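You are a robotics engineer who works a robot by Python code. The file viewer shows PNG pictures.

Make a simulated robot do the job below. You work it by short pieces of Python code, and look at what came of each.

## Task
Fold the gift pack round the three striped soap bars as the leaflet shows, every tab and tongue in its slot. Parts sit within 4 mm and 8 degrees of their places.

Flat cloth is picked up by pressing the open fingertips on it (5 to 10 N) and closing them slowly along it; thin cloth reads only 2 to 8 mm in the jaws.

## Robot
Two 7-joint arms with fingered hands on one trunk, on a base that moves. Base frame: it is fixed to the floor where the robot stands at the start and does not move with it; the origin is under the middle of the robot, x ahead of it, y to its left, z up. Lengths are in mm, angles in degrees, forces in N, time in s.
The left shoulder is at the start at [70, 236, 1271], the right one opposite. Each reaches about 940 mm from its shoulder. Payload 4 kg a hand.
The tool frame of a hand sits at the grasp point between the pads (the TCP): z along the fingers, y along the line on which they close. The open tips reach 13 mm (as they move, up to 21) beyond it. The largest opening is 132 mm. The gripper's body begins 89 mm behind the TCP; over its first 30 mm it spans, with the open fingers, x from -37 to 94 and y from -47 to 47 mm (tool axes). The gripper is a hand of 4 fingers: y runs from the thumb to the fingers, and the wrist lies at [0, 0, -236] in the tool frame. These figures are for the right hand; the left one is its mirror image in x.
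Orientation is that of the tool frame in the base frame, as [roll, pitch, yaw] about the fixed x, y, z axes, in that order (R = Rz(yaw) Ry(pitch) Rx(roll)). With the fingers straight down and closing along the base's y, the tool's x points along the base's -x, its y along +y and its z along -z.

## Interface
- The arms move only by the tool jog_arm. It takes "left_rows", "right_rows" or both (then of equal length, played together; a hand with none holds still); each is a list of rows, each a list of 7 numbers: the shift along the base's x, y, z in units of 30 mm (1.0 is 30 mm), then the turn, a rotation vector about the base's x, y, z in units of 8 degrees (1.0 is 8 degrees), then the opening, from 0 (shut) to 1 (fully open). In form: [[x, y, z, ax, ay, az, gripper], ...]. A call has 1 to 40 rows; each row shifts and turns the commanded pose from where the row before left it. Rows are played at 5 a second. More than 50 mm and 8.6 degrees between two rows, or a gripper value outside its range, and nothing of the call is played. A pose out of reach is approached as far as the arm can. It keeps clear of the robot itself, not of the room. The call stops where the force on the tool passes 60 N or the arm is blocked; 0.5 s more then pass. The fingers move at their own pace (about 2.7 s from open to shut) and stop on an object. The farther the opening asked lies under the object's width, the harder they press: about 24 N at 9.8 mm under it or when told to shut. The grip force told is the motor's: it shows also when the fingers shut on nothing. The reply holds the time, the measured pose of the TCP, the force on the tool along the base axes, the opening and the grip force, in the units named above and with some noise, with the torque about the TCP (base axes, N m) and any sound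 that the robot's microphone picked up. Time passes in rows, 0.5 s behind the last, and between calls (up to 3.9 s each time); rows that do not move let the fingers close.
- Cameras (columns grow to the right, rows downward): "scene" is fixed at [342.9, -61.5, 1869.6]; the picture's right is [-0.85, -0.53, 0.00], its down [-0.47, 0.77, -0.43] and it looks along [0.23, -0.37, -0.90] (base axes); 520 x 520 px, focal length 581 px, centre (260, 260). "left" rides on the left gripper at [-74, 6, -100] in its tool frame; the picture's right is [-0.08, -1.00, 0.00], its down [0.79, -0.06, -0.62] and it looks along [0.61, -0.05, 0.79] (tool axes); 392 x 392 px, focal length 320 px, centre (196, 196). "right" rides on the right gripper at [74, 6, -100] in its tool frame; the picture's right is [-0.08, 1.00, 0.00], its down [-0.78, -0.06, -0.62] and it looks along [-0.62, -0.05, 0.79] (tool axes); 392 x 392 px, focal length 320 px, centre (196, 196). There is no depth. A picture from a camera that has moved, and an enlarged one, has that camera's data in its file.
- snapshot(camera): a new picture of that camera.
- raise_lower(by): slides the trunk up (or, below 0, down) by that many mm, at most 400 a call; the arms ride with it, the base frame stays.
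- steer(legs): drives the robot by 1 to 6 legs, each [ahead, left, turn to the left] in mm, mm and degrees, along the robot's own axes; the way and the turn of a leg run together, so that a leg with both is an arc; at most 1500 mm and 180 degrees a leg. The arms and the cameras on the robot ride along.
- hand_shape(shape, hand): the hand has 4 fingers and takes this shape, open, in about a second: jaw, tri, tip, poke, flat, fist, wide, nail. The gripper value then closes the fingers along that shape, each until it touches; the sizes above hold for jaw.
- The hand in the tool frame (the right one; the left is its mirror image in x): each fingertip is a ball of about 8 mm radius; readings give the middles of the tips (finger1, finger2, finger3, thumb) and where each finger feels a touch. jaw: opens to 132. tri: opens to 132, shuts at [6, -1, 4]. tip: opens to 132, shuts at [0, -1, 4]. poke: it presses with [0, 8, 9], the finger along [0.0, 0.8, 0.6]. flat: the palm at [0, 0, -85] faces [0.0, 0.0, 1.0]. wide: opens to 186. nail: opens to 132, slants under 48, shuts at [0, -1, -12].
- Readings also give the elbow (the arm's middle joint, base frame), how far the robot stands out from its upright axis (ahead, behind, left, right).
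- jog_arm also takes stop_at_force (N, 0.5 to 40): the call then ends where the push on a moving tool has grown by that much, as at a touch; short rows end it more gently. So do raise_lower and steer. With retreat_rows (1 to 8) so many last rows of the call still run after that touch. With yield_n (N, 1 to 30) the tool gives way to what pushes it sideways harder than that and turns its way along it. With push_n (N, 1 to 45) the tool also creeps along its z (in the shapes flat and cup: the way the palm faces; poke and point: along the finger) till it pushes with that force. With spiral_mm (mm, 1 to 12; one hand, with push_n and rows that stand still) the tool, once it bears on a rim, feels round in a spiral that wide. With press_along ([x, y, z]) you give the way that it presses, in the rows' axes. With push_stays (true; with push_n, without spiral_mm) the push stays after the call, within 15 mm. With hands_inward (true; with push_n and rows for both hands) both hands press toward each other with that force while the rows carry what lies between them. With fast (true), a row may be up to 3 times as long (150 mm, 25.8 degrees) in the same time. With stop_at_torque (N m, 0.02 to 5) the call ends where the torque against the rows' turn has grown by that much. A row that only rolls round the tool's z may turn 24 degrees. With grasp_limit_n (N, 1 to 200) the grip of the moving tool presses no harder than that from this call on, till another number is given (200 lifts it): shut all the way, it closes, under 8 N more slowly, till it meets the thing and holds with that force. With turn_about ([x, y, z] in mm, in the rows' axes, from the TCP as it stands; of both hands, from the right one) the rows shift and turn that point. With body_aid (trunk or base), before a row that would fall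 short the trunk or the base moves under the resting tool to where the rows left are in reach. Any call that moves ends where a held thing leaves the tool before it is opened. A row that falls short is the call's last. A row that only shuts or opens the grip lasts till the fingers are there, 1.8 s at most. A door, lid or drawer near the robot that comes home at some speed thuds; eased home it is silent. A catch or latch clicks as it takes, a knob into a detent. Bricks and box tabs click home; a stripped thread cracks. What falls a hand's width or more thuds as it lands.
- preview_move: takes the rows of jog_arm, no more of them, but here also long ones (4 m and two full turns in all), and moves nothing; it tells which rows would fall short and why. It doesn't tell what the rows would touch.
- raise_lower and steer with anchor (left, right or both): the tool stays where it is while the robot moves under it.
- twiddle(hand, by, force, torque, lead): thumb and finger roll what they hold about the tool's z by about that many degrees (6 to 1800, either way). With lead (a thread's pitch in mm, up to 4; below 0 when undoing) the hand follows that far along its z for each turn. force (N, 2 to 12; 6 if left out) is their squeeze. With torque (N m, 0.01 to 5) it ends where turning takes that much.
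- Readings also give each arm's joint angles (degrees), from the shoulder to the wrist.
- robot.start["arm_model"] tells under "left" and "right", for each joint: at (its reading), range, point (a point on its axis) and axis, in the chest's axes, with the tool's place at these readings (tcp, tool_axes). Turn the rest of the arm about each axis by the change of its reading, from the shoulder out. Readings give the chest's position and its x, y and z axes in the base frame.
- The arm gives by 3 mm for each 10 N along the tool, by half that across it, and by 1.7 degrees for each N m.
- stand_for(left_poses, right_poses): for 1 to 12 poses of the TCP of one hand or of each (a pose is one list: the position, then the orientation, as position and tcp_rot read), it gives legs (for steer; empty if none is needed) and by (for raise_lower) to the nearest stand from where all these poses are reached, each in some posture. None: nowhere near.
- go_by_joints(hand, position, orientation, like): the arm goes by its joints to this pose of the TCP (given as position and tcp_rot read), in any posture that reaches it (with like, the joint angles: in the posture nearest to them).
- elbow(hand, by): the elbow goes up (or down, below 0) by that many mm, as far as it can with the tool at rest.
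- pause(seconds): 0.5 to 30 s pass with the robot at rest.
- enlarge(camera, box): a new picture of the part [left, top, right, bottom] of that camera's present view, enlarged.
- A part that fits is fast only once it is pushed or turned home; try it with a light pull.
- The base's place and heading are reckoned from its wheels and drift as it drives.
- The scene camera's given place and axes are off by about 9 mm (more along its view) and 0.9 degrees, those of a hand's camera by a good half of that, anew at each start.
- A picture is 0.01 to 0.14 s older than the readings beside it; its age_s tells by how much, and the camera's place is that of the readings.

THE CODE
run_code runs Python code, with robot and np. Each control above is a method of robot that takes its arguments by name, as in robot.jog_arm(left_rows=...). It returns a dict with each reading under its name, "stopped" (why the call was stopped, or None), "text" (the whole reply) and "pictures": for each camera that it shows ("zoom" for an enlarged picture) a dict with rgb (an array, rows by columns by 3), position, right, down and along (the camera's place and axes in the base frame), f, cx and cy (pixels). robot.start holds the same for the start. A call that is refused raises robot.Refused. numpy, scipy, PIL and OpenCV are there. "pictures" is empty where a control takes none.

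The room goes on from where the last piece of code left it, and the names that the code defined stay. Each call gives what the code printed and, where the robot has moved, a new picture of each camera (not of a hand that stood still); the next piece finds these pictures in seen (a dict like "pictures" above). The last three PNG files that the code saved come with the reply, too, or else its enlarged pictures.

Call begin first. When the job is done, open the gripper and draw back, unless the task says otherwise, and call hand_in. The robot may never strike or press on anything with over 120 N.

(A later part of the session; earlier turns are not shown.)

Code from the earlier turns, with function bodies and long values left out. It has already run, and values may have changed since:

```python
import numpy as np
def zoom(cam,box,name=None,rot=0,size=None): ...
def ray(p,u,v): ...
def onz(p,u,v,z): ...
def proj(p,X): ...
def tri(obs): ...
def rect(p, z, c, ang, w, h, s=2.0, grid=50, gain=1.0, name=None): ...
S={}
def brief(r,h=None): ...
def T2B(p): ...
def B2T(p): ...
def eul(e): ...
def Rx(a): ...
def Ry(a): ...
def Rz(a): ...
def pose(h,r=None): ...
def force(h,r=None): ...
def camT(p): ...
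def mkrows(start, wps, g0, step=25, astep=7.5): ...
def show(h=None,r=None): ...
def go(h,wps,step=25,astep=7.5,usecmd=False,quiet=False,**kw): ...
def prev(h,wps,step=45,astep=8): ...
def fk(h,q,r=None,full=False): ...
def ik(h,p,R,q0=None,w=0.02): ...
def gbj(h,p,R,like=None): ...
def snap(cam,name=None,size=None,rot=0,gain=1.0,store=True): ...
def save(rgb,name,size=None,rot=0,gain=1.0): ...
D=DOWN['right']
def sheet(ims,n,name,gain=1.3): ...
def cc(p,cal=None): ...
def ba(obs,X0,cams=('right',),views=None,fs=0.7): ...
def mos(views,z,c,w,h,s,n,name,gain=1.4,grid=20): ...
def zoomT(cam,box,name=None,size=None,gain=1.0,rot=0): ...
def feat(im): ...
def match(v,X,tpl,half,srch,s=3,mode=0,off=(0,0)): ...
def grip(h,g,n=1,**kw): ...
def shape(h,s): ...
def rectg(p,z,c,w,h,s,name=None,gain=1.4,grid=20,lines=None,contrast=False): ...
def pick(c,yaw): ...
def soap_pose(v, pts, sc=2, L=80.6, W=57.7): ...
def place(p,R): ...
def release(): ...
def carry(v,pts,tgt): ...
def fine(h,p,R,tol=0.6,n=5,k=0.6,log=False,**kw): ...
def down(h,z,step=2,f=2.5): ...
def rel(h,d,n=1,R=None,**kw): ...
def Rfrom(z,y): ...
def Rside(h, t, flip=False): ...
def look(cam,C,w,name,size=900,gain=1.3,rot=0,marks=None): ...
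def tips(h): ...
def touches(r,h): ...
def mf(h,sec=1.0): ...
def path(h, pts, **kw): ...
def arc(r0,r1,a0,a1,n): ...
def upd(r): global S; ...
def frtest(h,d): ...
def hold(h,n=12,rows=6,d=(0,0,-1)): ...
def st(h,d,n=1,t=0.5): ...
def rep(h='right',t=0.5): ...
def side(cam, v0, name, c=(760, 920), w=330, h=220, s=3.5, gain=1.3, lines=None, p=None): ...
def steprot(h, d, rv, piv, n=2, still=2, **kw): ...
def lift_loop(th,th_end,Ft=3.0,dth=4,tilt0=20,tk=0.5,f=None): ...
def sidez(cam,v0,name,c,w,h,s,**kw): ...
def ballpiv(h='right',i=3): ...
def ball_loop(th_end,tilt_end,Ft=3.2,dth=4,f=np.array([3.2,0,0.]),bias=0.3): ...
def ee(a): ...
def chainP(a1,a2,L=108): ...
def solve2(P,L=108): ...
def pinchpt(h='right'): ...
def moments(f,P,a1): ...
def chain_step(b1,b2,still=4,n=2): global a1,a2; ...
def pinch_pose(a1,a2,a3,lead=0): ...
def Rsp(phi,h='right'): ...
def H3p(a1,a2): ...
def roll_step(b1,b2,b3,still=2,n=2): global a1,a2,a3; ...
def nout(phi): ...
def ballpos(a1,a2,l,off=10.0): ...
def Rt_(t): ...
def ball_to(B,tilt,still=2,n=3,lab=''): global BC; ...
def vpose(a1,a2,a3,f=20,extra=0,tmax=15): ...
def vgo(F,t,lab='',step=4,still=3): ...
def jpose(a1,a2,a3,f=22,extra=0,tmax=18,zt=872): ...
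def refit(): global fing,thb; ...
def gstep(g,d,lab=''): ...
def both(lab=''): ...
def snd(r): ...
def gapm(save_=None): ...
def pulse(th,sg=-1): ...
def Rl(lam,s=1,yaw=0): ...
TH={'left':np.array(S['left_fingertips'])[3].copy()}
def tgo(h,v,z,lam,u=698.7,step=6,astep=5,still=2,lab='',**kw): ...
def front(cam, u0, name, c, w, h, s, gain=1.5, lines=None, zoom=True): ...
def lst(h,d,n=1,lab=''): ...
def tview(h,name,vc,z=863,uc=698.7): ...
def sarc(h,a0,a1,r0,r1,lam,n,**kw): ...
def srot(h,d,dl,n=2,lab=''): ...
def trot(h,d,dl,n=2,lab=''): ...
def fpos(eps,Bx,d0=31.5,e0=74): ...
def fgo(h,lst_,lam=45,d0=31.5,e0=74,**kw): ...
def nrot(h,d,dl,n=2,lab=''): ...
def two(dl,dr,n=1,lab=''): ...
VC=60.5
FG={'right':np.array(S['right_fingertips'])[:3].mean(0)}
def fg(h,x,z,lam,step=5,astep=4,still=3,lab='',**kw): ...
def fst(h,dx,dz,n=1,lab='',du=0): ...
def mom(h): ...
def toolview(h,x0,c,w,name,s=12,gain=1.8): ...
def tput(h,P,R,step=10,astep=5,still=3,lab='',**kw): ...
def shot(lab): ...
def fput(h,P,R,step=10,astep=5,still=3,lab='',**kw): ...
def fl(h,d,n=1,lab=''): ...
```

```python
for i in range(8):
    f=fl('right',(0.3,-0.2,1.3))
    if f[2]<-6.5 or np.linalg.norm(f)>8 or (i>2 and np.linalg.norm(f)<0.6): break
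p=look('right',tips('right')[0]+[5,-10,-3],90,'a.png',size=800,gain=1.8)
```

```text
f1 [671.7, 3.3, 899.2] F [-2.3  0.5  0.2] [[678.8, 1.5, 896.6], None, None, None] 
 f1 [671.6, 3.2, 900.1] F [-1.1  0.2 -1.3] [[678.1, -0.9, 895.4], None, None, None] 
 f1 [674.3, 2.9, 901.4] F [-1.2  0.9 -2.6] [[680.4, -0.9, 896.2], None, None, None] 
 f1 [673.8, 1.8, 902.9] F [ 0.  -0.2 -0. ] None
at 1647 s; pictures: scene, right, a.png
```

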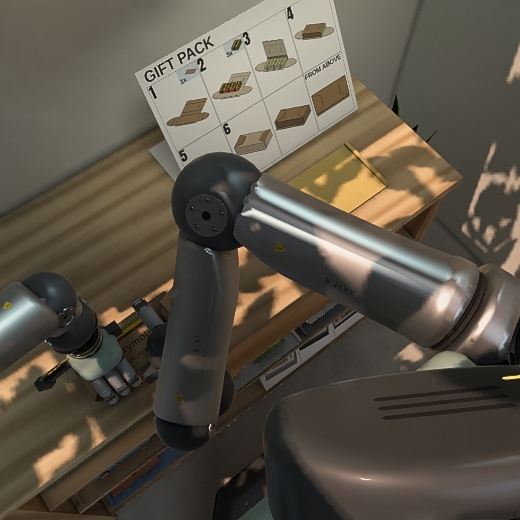

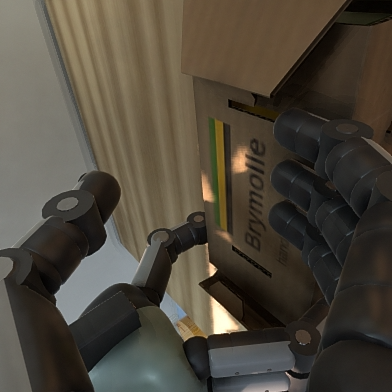

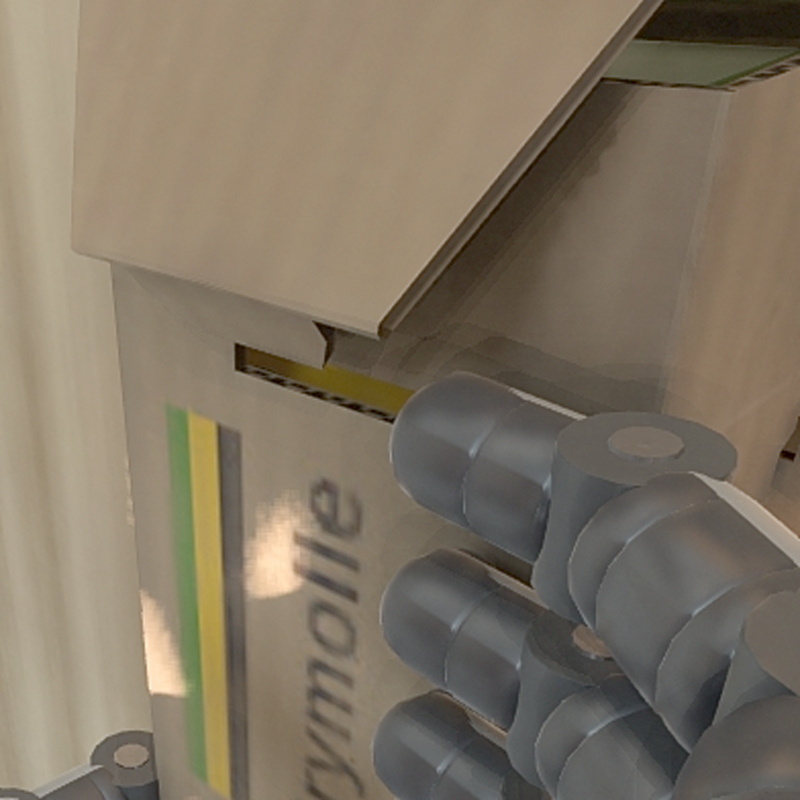

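```python
f=fl('right',(-20,0,6),n=3)
r=go('right',[((620,-5,965),Rt_(-40)),((600,-25,960),Rz(-45)@Ry(0)@Rt_(-30)),((605,-35,935),Ry(-25)@D),((602,-45,890),Ry(-32)@D),(None,None,None,2)],step=15,astep=6)
p=front('right',657.7,'a.png',(-25,885),110,90,9)
```

```text
f1 [663.9, 2.9, 905.4] F [ 0.   0.3 -0.2] None 
t=1654.4 stopped=None
 right: p=[600.4 -46.7 891.1] z=[ 0.527 -0.004 -0.85 ] y=[ 0.004  1.    -0.001] F=[ 0.2  0.9 -1.1] gap=65.9 gf=0.1 q=[ 100  -11 -133  129  -74  -41  142]
   ["right joints allow a turn about the tool's z of: [30.0, -130.0]"]
at 1654 s; pictures: scene, right, a.png
```

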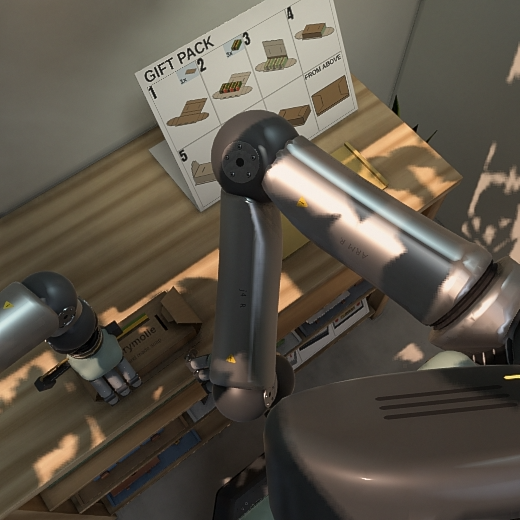

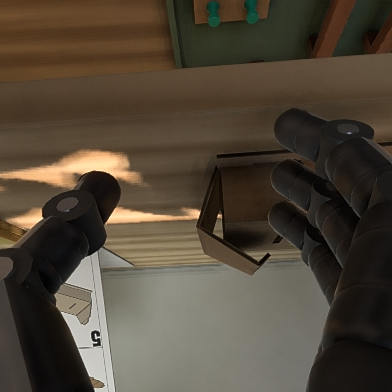

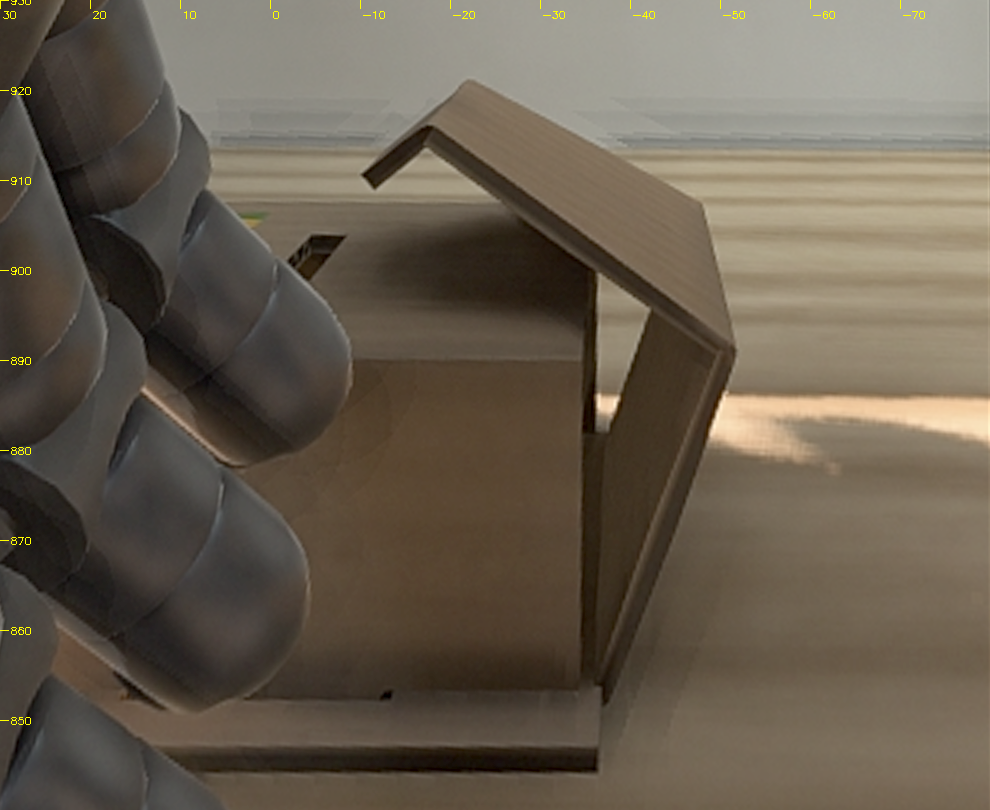

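```python
p=front('right',680.1,'a.png',(-18,908),50,40,18)
p=front('right',688.5,'b.png',(-14,908),40,30,22)
print(p['position'])
```

```text
[472.37028113 -41.85659786 940.23649762]
at 1654 s; pictures: a.png, b.png
```

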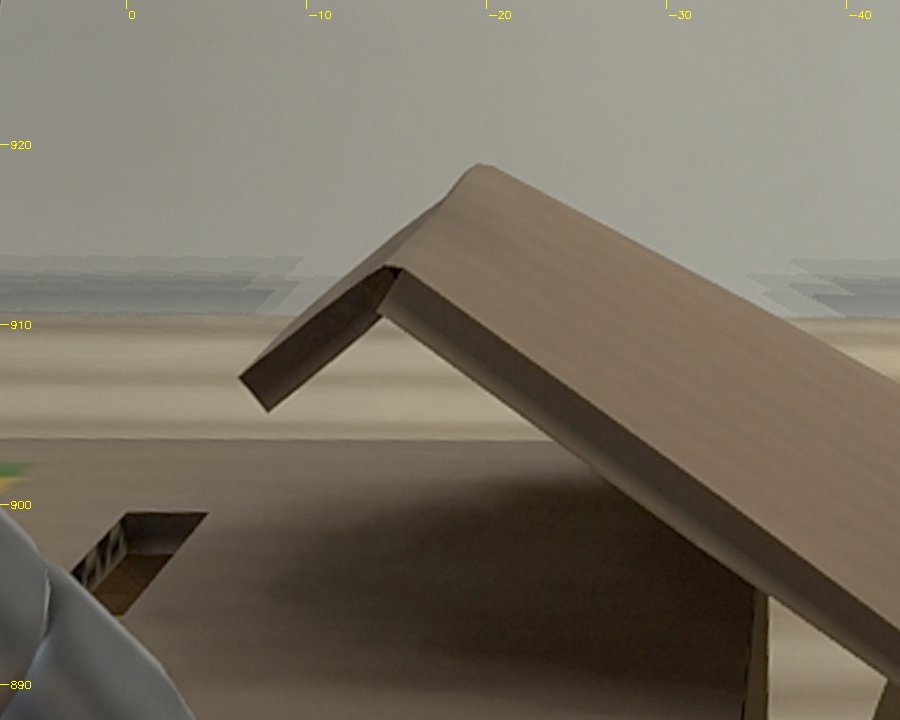

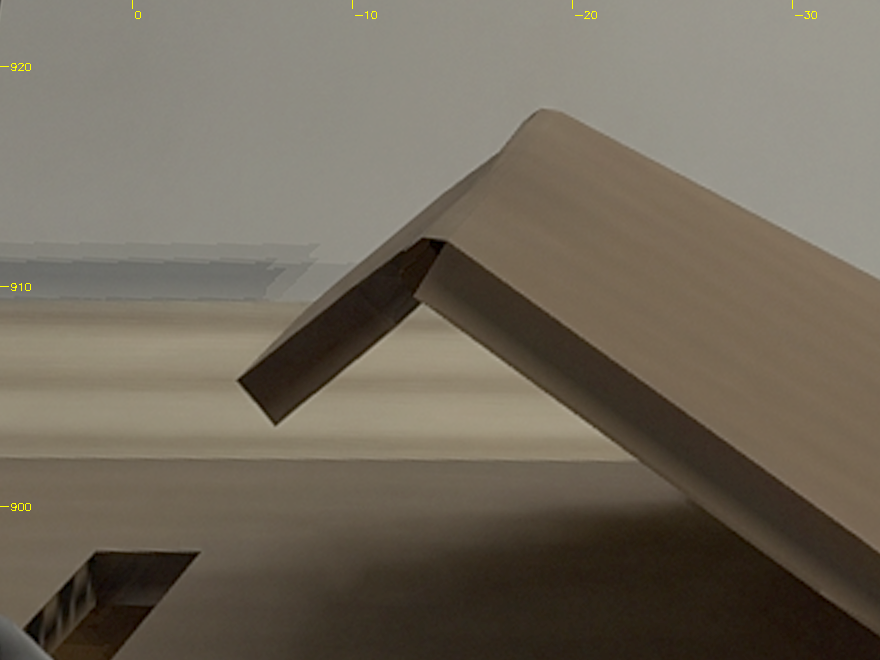

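```python
r=go('right',[((605,-35,935),Ry(-25)@D),((650,-40,985),D,0.55),((700,-35,975),Rl(18,-1)),(None,None,None,4)],step=15,astep=6,quiet=True)
r=upd(robot.pause(seconds=1.0))
def rd(h):
    ft=np.array(S[h+'_fingertips']);TH[h]=ft[3];FG[h]=ft[:3].mean(0);return ft
print(rd('right'))
f=fg('right',47.4,935,18,step=10)
f=fg('right',47.4,918,18,step=5)
f=fg('right',47.4,909.7,18,step=3)
p=look('right',(690,VC-96.3+10,897),110,'a.png',size=900,gain=1.8)
```

```text
[[ 22.8  44.4   5.2]
 [  0.   44.5   4.8]
 [-23.2  43.7   4.8]
 [ -0.1 -46.3   4.3]]
 fing [np.float64(46.4), np.float64(935.0)] thumb [np.float64(-40.1), np.float64(907.4)] F [-0.2 -0.  -0.1] []   
 fing [np.float64(47.9), np.float64(921.2)] thumb [np.float64(-38.6), np.float64(893.6)] F [-0.1  0.1 -0. ] []   
 fing [np.float64(47.2), np.float64(911.2)] thumb [np.float64(-39.3), np.float64(883.6)] F [ 0.3 -0.   0. ] []
at 1664 s; pictures: scene, right, a.png
```

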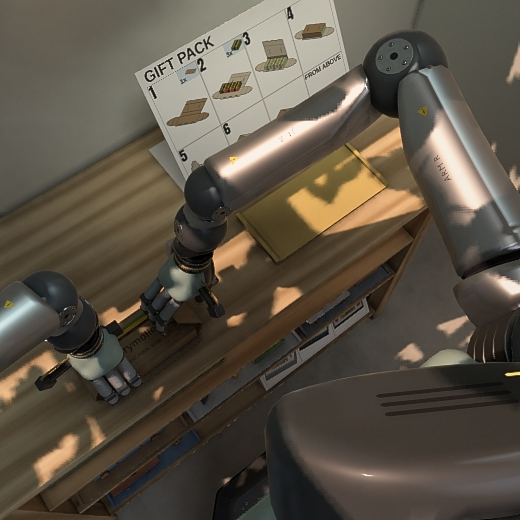

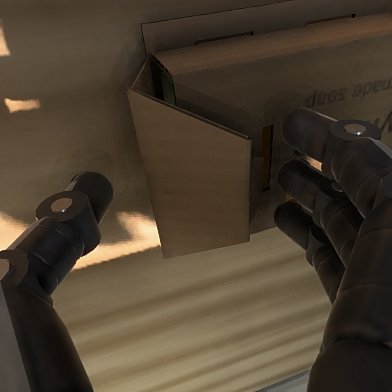

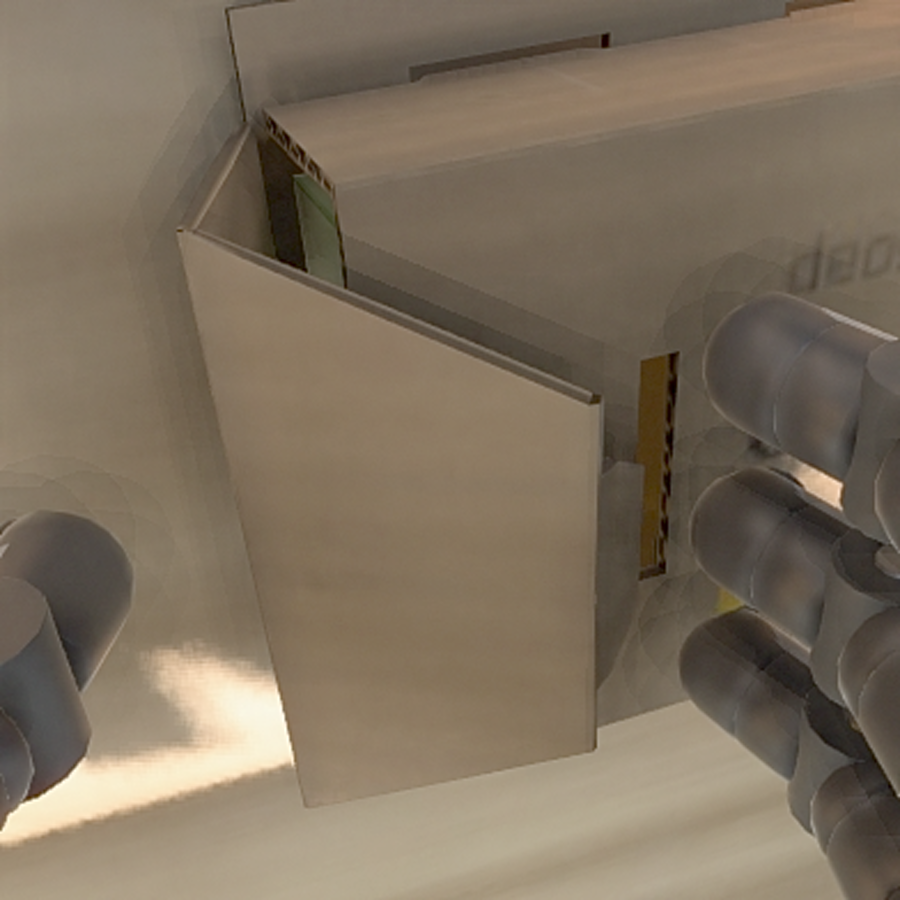

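```python
f=fst('right',0,-1.8)
def cl(h,g,lim=3):
    r=grip(h,g,2,grasp_limit_n=lim);s1=snd(r);r=upd(robot.pause(seconds=1.0));t=tips(h);s=1 if h=='left' else -1
    X=lambda p:[round(float(96.3-s*(p[1]-VC)),1),round(float(p[2]),1)]
    print('g',g,'fing',[X(a) for a in t[:3]],'thumb',X(t[3]),'cd',round(float(np.linalg.norm(t[1]-t[3])),1),'gf',r[h+'_gripper_force'],'F',B2T(r[h+'_mean force']).round(1),[None if a is None else X(a) for a in touches(r,h) or []],s1+snd(r) or '')
cl('right',0.46)
cl('right',0.40)
p=look('right',(690,VC-96.3+10,897),110,'a.png',size=900,gain=1.8)
```

```text
fing [48.3, 907.6] thumb [-38.2, 880.0] F [0.1 0.  0.2] [] 
g 0.46 fing [[43.4, 905.8], [42.8, 905.6], [41.6, 906.1]] thumb [-32.2, 882.0] cd 78.6 gf 0.1 F [-0.  -0.2 -0.1] [] 
g 0.4 fing [[40.0, 903.6], [39.2, 902.9], [40.0, 904.2]] thumb [-28.4, 883.5] cd 70.3 gf 0.1 F [-0.2  0.1  0.2] []
at 1670 s; pictures: scene, right, a.png
```

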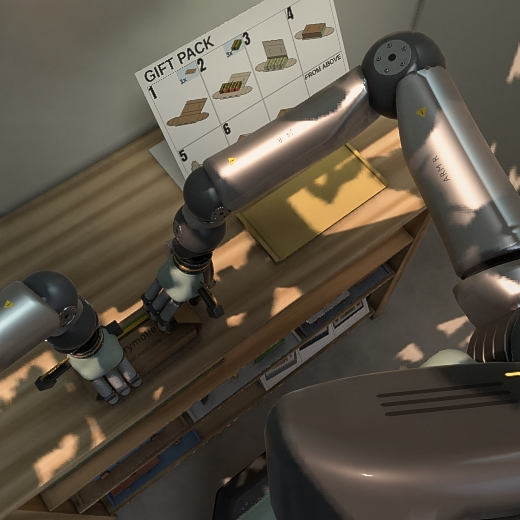

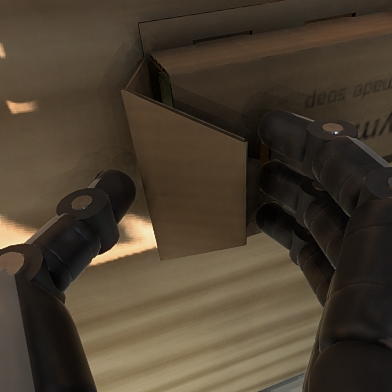

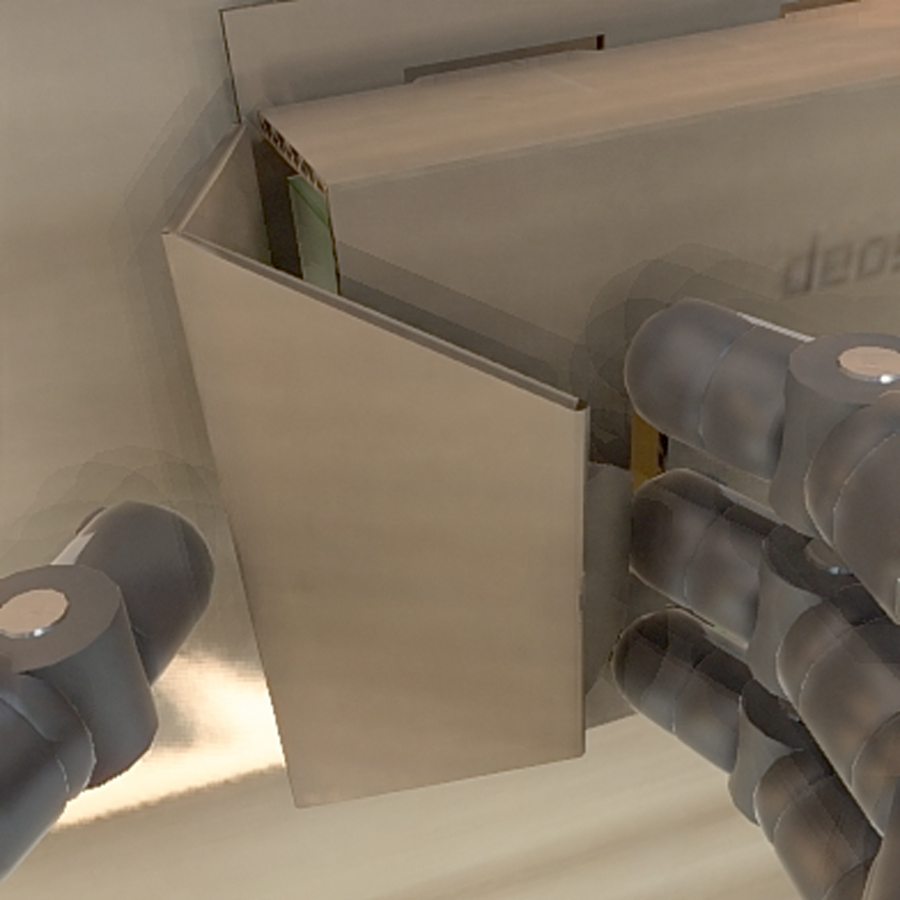

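```python
cl('right',0.47)
f=fst('right',0,6,n=2)
cl('right',0.40)
p=look('right',(690,VC-96.3+10,897),110,'b.png',size=700,gain=1.8)
cl('right',0.36)
p=look('right',(690,VC-96.3+10,897),110,'a.png',size=700,gain=1.8)
```

```text
g 0.47 fing [[43.3, 904.7], [43.3, 904.4], [43.3, 906.3]] thumb [-31.9, 882.0] cd 78.4 gf 0.1 F [ 0.  -0.1  0. ] [] 
 fing [42.0, 910.6] thumb [-33.1, 888.2] F [-0.1  0.2  0.2] [] 
g 0.4 fing [[36.7, 910.4], [38.4, 910.1], [36.7, 910.0]] thumb [-30.1, 888.8] cd 71.7 gf 0.0 F [ 0.2  0.2 -0.1] [] 
g 0.36 fing [[35.7, 910.2], [35.6, 909.7], [35.4, 910.5]] thumb [-26.5, 890.9] cd 64.9 gf 0.2 F [0.  0.5 0.1] []
at 1677 s; pictures: scene, right, b.png, a.png
```

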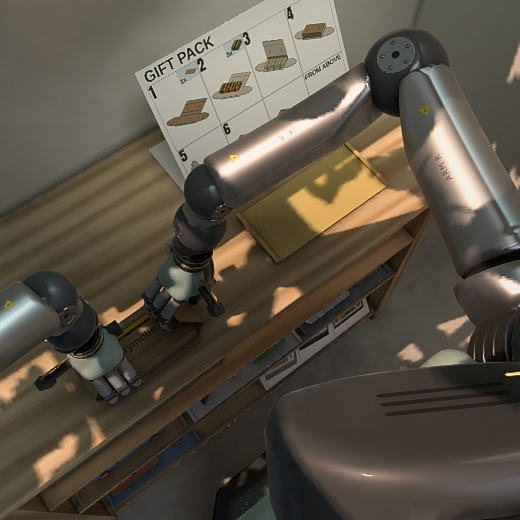

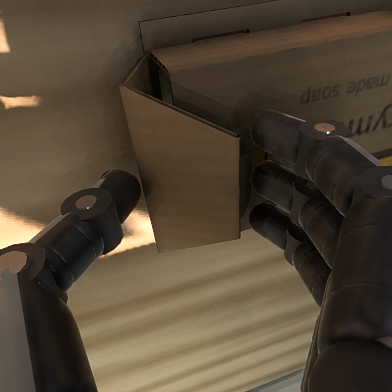

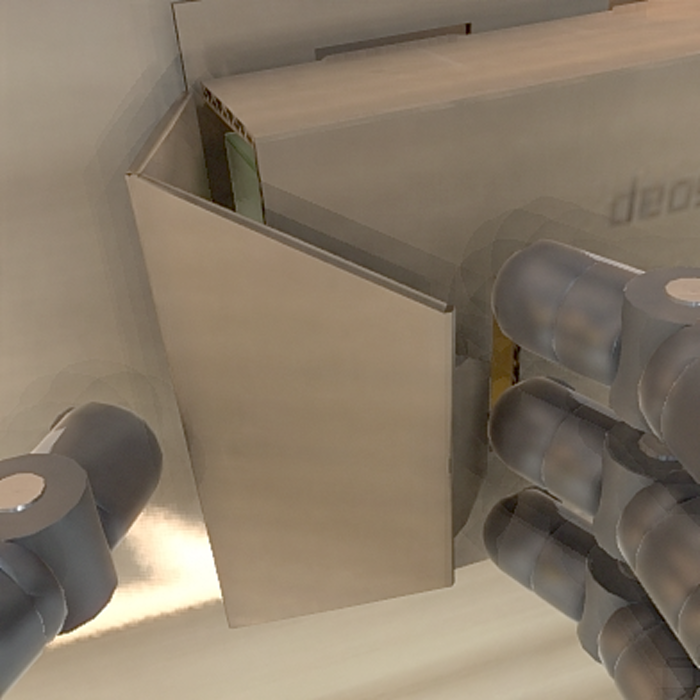

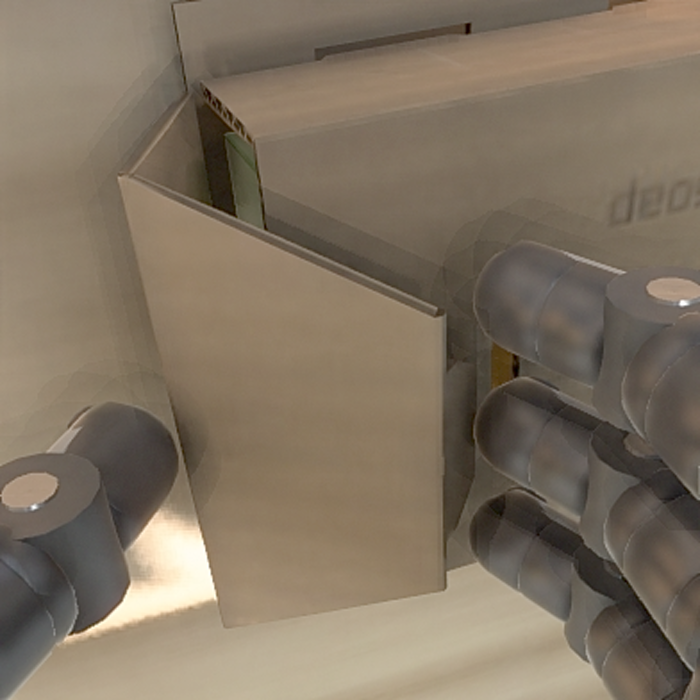

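```python
f=srot('right',(0,0,-1),5,n=2)
cl('right',0.33)
p=look('right',(690,VC-96.3+10,897),110,'b.png',size=700,gain=1.8)
cl('right',0.30)
p=look('right',(690,VC-96.3+10,897),110,'a.png',size=700,gain=1.8)
```

```text
thumb [704.8 -61.4 884. ] mid [704.9  -1.2 908.4] F [-0.1  0.3 -0.1] None 
g 0.33 fing [[31.5, 907.0], [34.2, 907.0], [32.5, 907.7]] thumb [-23.6, 885.3] cd 61.8 gf 0.4 F [ 0.1  0.2 -0.2] [None, [27.1, 904.9], None, [-17.2, 888.1]] 
g 0.3 fing [[29.9, 906.7], [32.4, 907.0], [30.1, 907.1]] thumb [-22.7, 884.2] cd 59.7 gf 0.6 F [-0.2 -1.  -0. ] [None, [25.6, 905.6], None, [-15.5, 888.7]]
at 1682 s; pictures: scene, right, b.png, a.png
```

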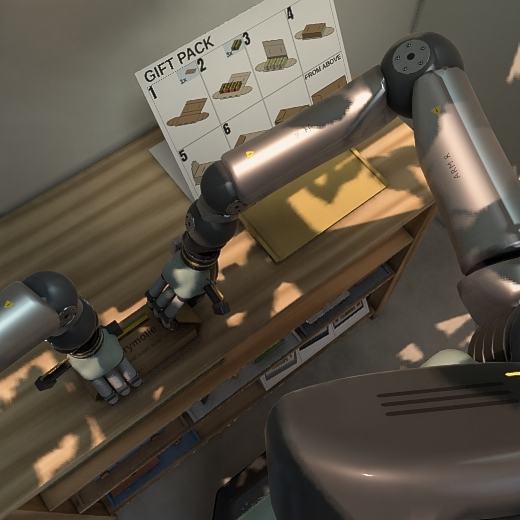

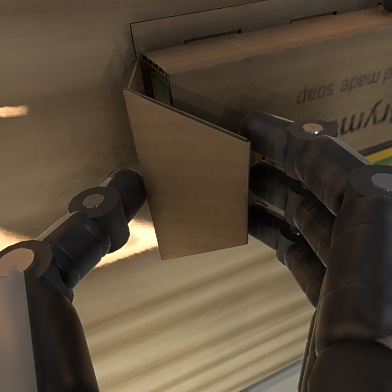

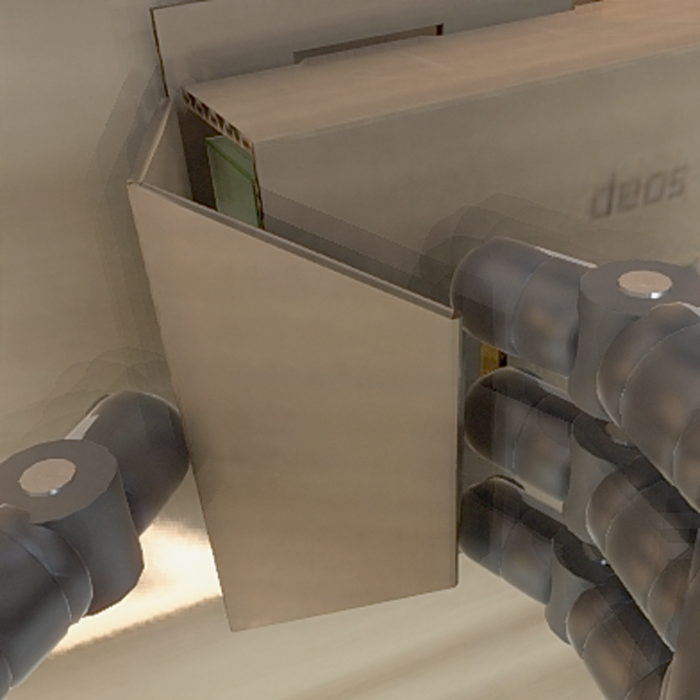

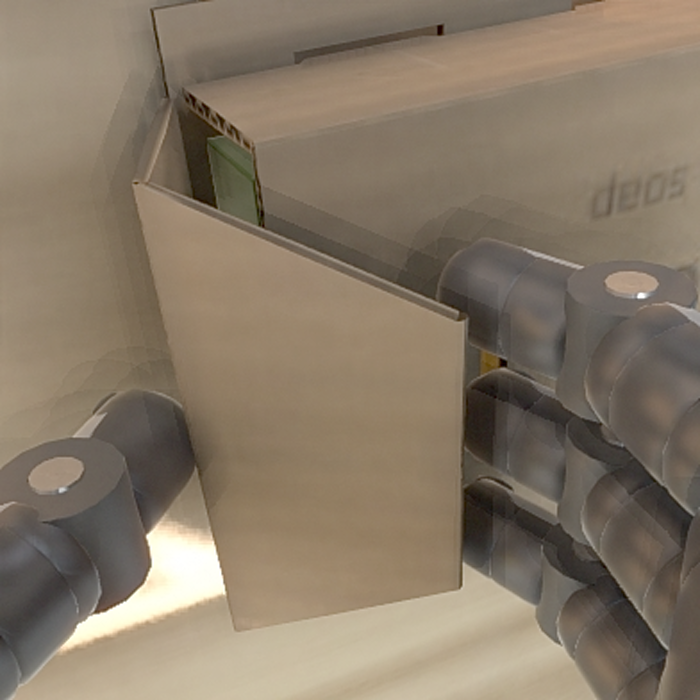

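```python
cl('right',0.27,5)
p=look('right',(690,VC-96.3+10,897),110,'a.png',size=700,gain=1.8)
```

```text
g 0.27 fing [[26.7, 905.8], [30.3, 907.1], [27.2, 905.3]] thumb [-21.2, 885.5] cd 55.9 gf 4.4 F [-0.3 -0.5  0. ] [None, [24.5, 905.5], None, [-14.1, 888.5]]
at 1685 s; pictures: scene, right, a.png
```

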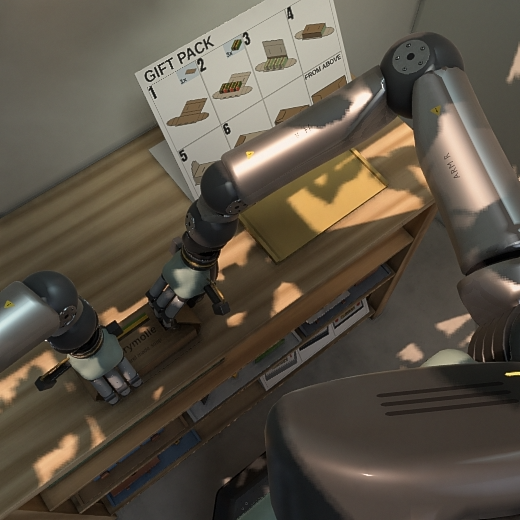

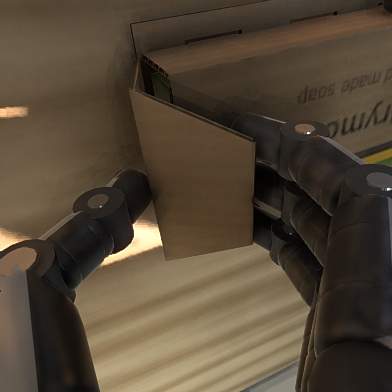

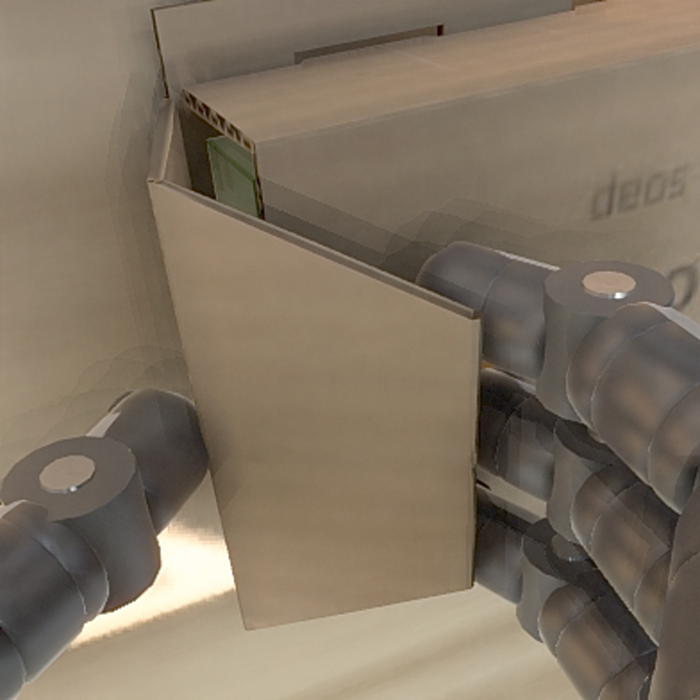

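```python
r=upd(robot.pause(seconds=4))
cl('right',0.27,5)
cl('right',0.55,5)
f=fst('right',0,50,n=4)
def toprof(v=-45):
    return go('right',[((650,-40,985),D),((605,-35,935),Ry(-25)@D),((602,v,890),Ry(-32)@D),(None,None,None,3)],step=18,astep=6,quiet=True)
def fromprof():
    return go('right',[((605,-35,935),Ry(-25)@D),((650,-40,985),D)],step=18,astep=6,quiet=True)
r=toprof()
p=front('right',657.7,'a.png',(-25,885),90,80,9)
p=front('right',688.5,'b.png',(-14,908),40,30,22)
```

```text
g 0.27 fing [[27.9, 904.9], [31.1, 905.6], [28.4, 905.7]] thumb [-21.0, 887.2] cd 55.3 gf 2.9 F [-0.  -0.4  0.2] [None, [24.1, 904.4], None, [-13.7, 888.1]] 
g 0.55 fing [[45.5, 913.0], [45.2, 912.9], [45.4, 913.9]] thumb [-36.4, 879.1] cd 88.3 gf 0.1 F [-0.3  0.  -0.2] [] 
 fing [47.2, 964.2] thumb [-34.3, 930.4] F [ 0.  -0.3  0. ] []
at 1699 s; pictures: scene, right, a.png, b.png
```

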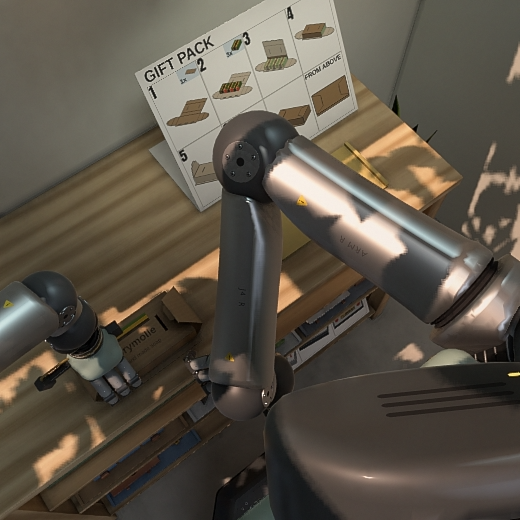

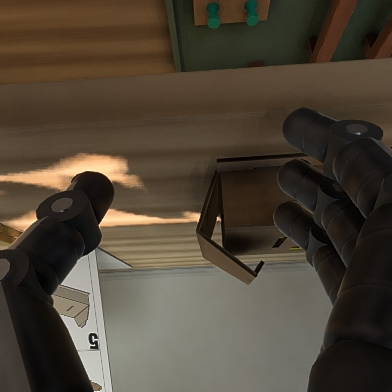

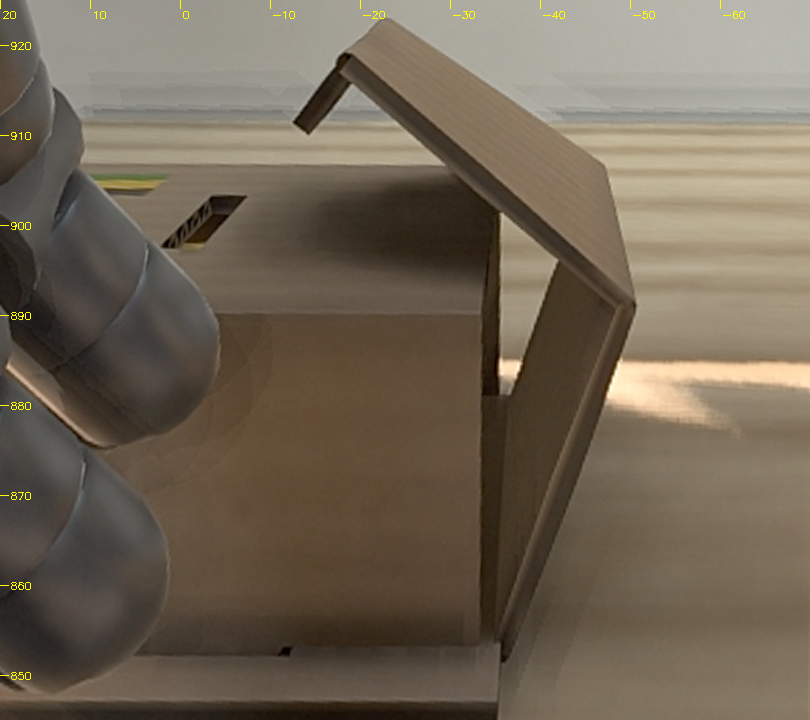

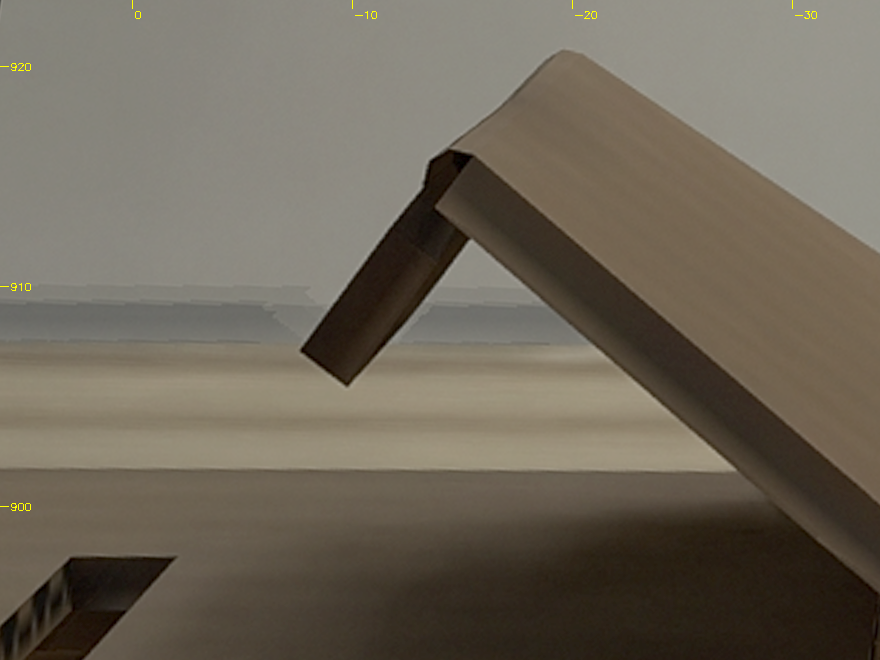

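```python
r=fromprof()
r=go('right',[((700,-35,975),Rl(23,-1)),(None,None,None,2)],step=15,astep=6,quiet=True);rd('right')
f=fg('right',46,940,23,step=10)
f=fg('right',46,922,23,step=5)
f=fg('right',45.8,913.3,23,step=3)
cl('right',0.42)
p=look('right',(690,VC-96.3+10,897),110,'a.png',size=700,gain=1.8)
```

```text
fing [np.float64(49.3), np.float64(941.2)] thumb [np.float64(-32.4), np.float64(907.6)] F [-0.1 -0.1 -0.1] []   
 fing [np.float64(43.3), np.float64(921.8)] thumb [np.float64(-38.6), np.float64(888.6)] F [0.2 0.1 0. ] []   
 fing [np.float64(46.8), np.float64(913.1)] thumb [np.float64(-35.1), np.float64(879.9)] F [ 0.  -0.1 -0.1] []   
g 0.42 fing [[39.5, 910.1], [38.2, 909.9], [40.0, 910.9]] thumb [-27.9, 883.4] cd 71.2 gf 0.1 F [-0.1  0.2  0.1] []
at 1711 s; pictures: scene, right, a.png
```

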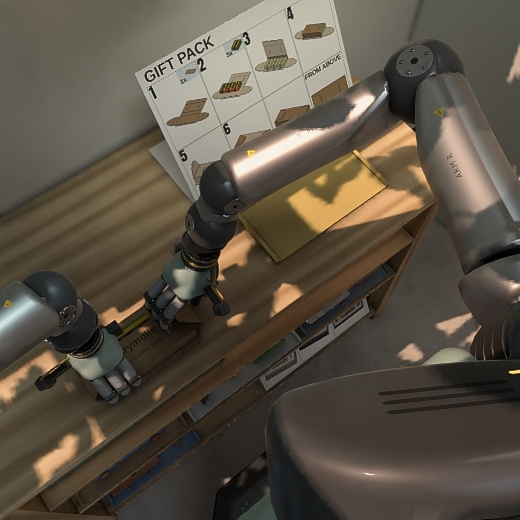

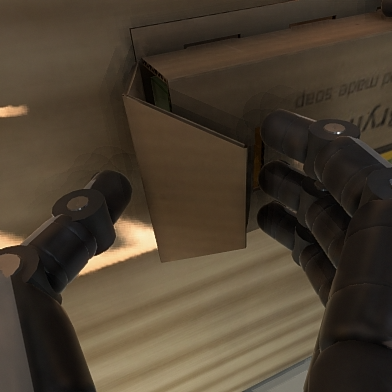

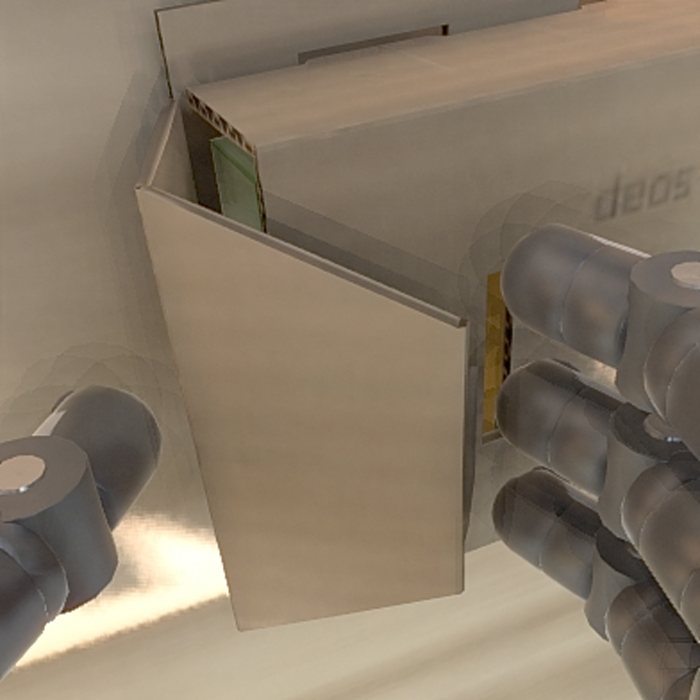

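```python
cl('right',0.33,3)
cl('right',0.285,3)
p=look('right',(690,VC-96.3+10,897),110,'b.png',size=700,gain=1.8)
cl('right',0.255,5)
p=look('right',(690,VC-96.3+10,897),110,'a.png',size=700,gain=1.8)
```

```text
g 0.33 fing [[32.2, 907.7], [34.4, 907.2], [34.5, 907.4]] thumb [-22.8, 884.9] cd 61.3 gf 0.4 F [-0.2 -0.6  0.1] [None, [27.0, 905.5], None, [-15.2, 888.0]] 
g 0.285 fing [[30.8, 906.3], [31.7, 907.6], [31.1, 906.4]] thumb [-21.9, 886.1] cd 57.7 gf 1.6 F [ 0.  -0.7 -0.1] [None, [26.8, 905.9], None, [-13.2, 888.9]] 
g 0.255 fing [[27.5, 904.6], [31.3, 906.9], [29.0, 906.0]] thumb [-19.7, 887.4] cd 54.5 gf 4.7 F [-0.  -0.5  0. ] [None, [24.9, 906.0], None, [-11.3, 889.8]]
at 1717 s; pictures: scene, right, b.png, a.png
```

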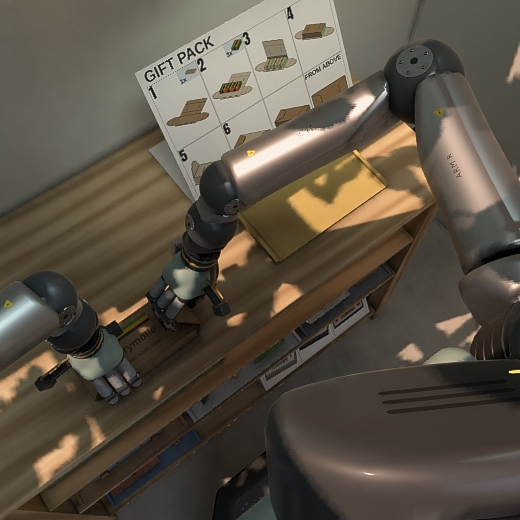

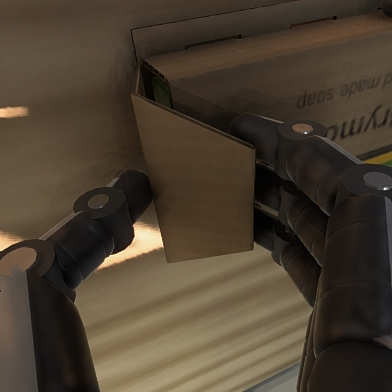

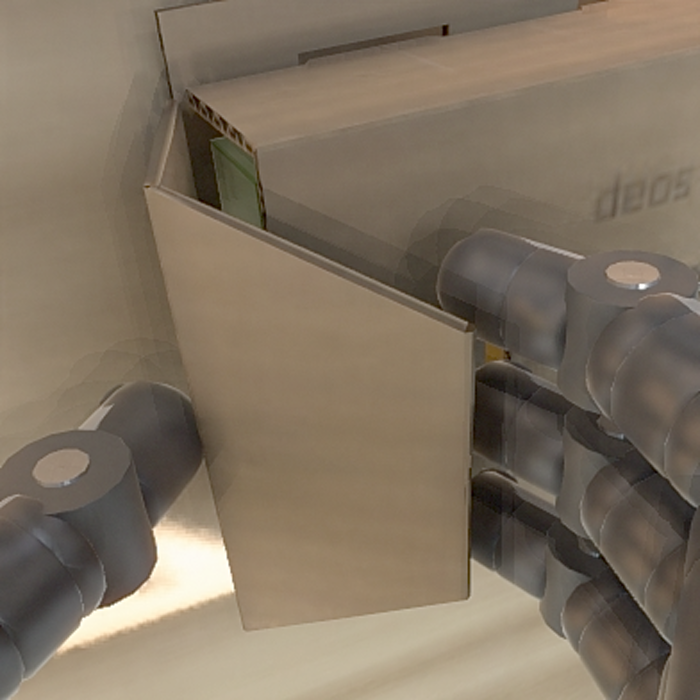

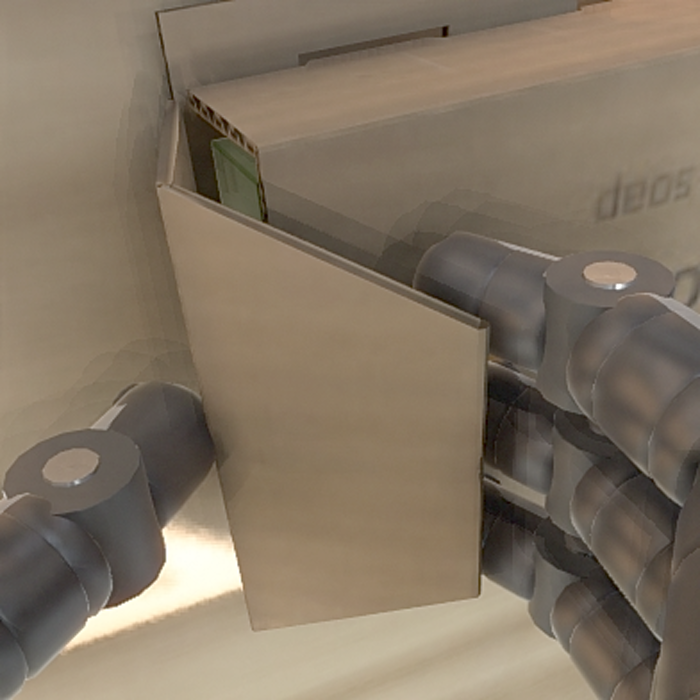

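```python
def cdm(h,n=5):
    a=[]
    for i in range(n):
        r=upd(robot.pause(seconds=0.5));ft=np.array(r[h+'_fingertips']);a.append(np.linalg.norm(ft[1]-ft[3]))
    print('cd',np.round(a,1),np.mean(a).round(2),'gf',r[h+'_gripper_force']);return np.mean(a)
c=cdm('right')
if c>54.3:
    cl('right',0.23,6);c=cdm('right')
cl('right',0.55,5)
f=fst('right',0,50,n=4)
r=toprof()
p=front('right',657.7,'a.png',(-25,885),90,80,9)
p=front('right',688.5,'b.png',(-14,908),40,30,22)
```

```text
cd [54.5 54.5 54.5 54.5 54.5] 54.53 gf 5.0
g 0.23 fing [[26.5, 903.8], [28.7, 905.4], [26.4, 904.9]] thumb [-18.1, 887.2] cd 50.2 gf 4.8 F [ 0.1 -1.5 -0.2] [None, [22.9, 906.3], None, [-11.3, 889.2]] 
cd [50.2 50.2 50.2 50.2 50.2] 50.22 gf 5.1
g 0.55 fing [[47.0, 913.7], [47.2, 913.5], [46.2, 913.7]] thumb [-37.0, 881.1] cd 90.2 gf 0.1 F [-0.3 -0.2 -0. ] [] 
 fing [47.6, 962.4] thumb [-36.6, 930.0] F [-0.1 -0.1  0.3] []
at 1733 s; pictures: scene, right, a.png, b.png
```

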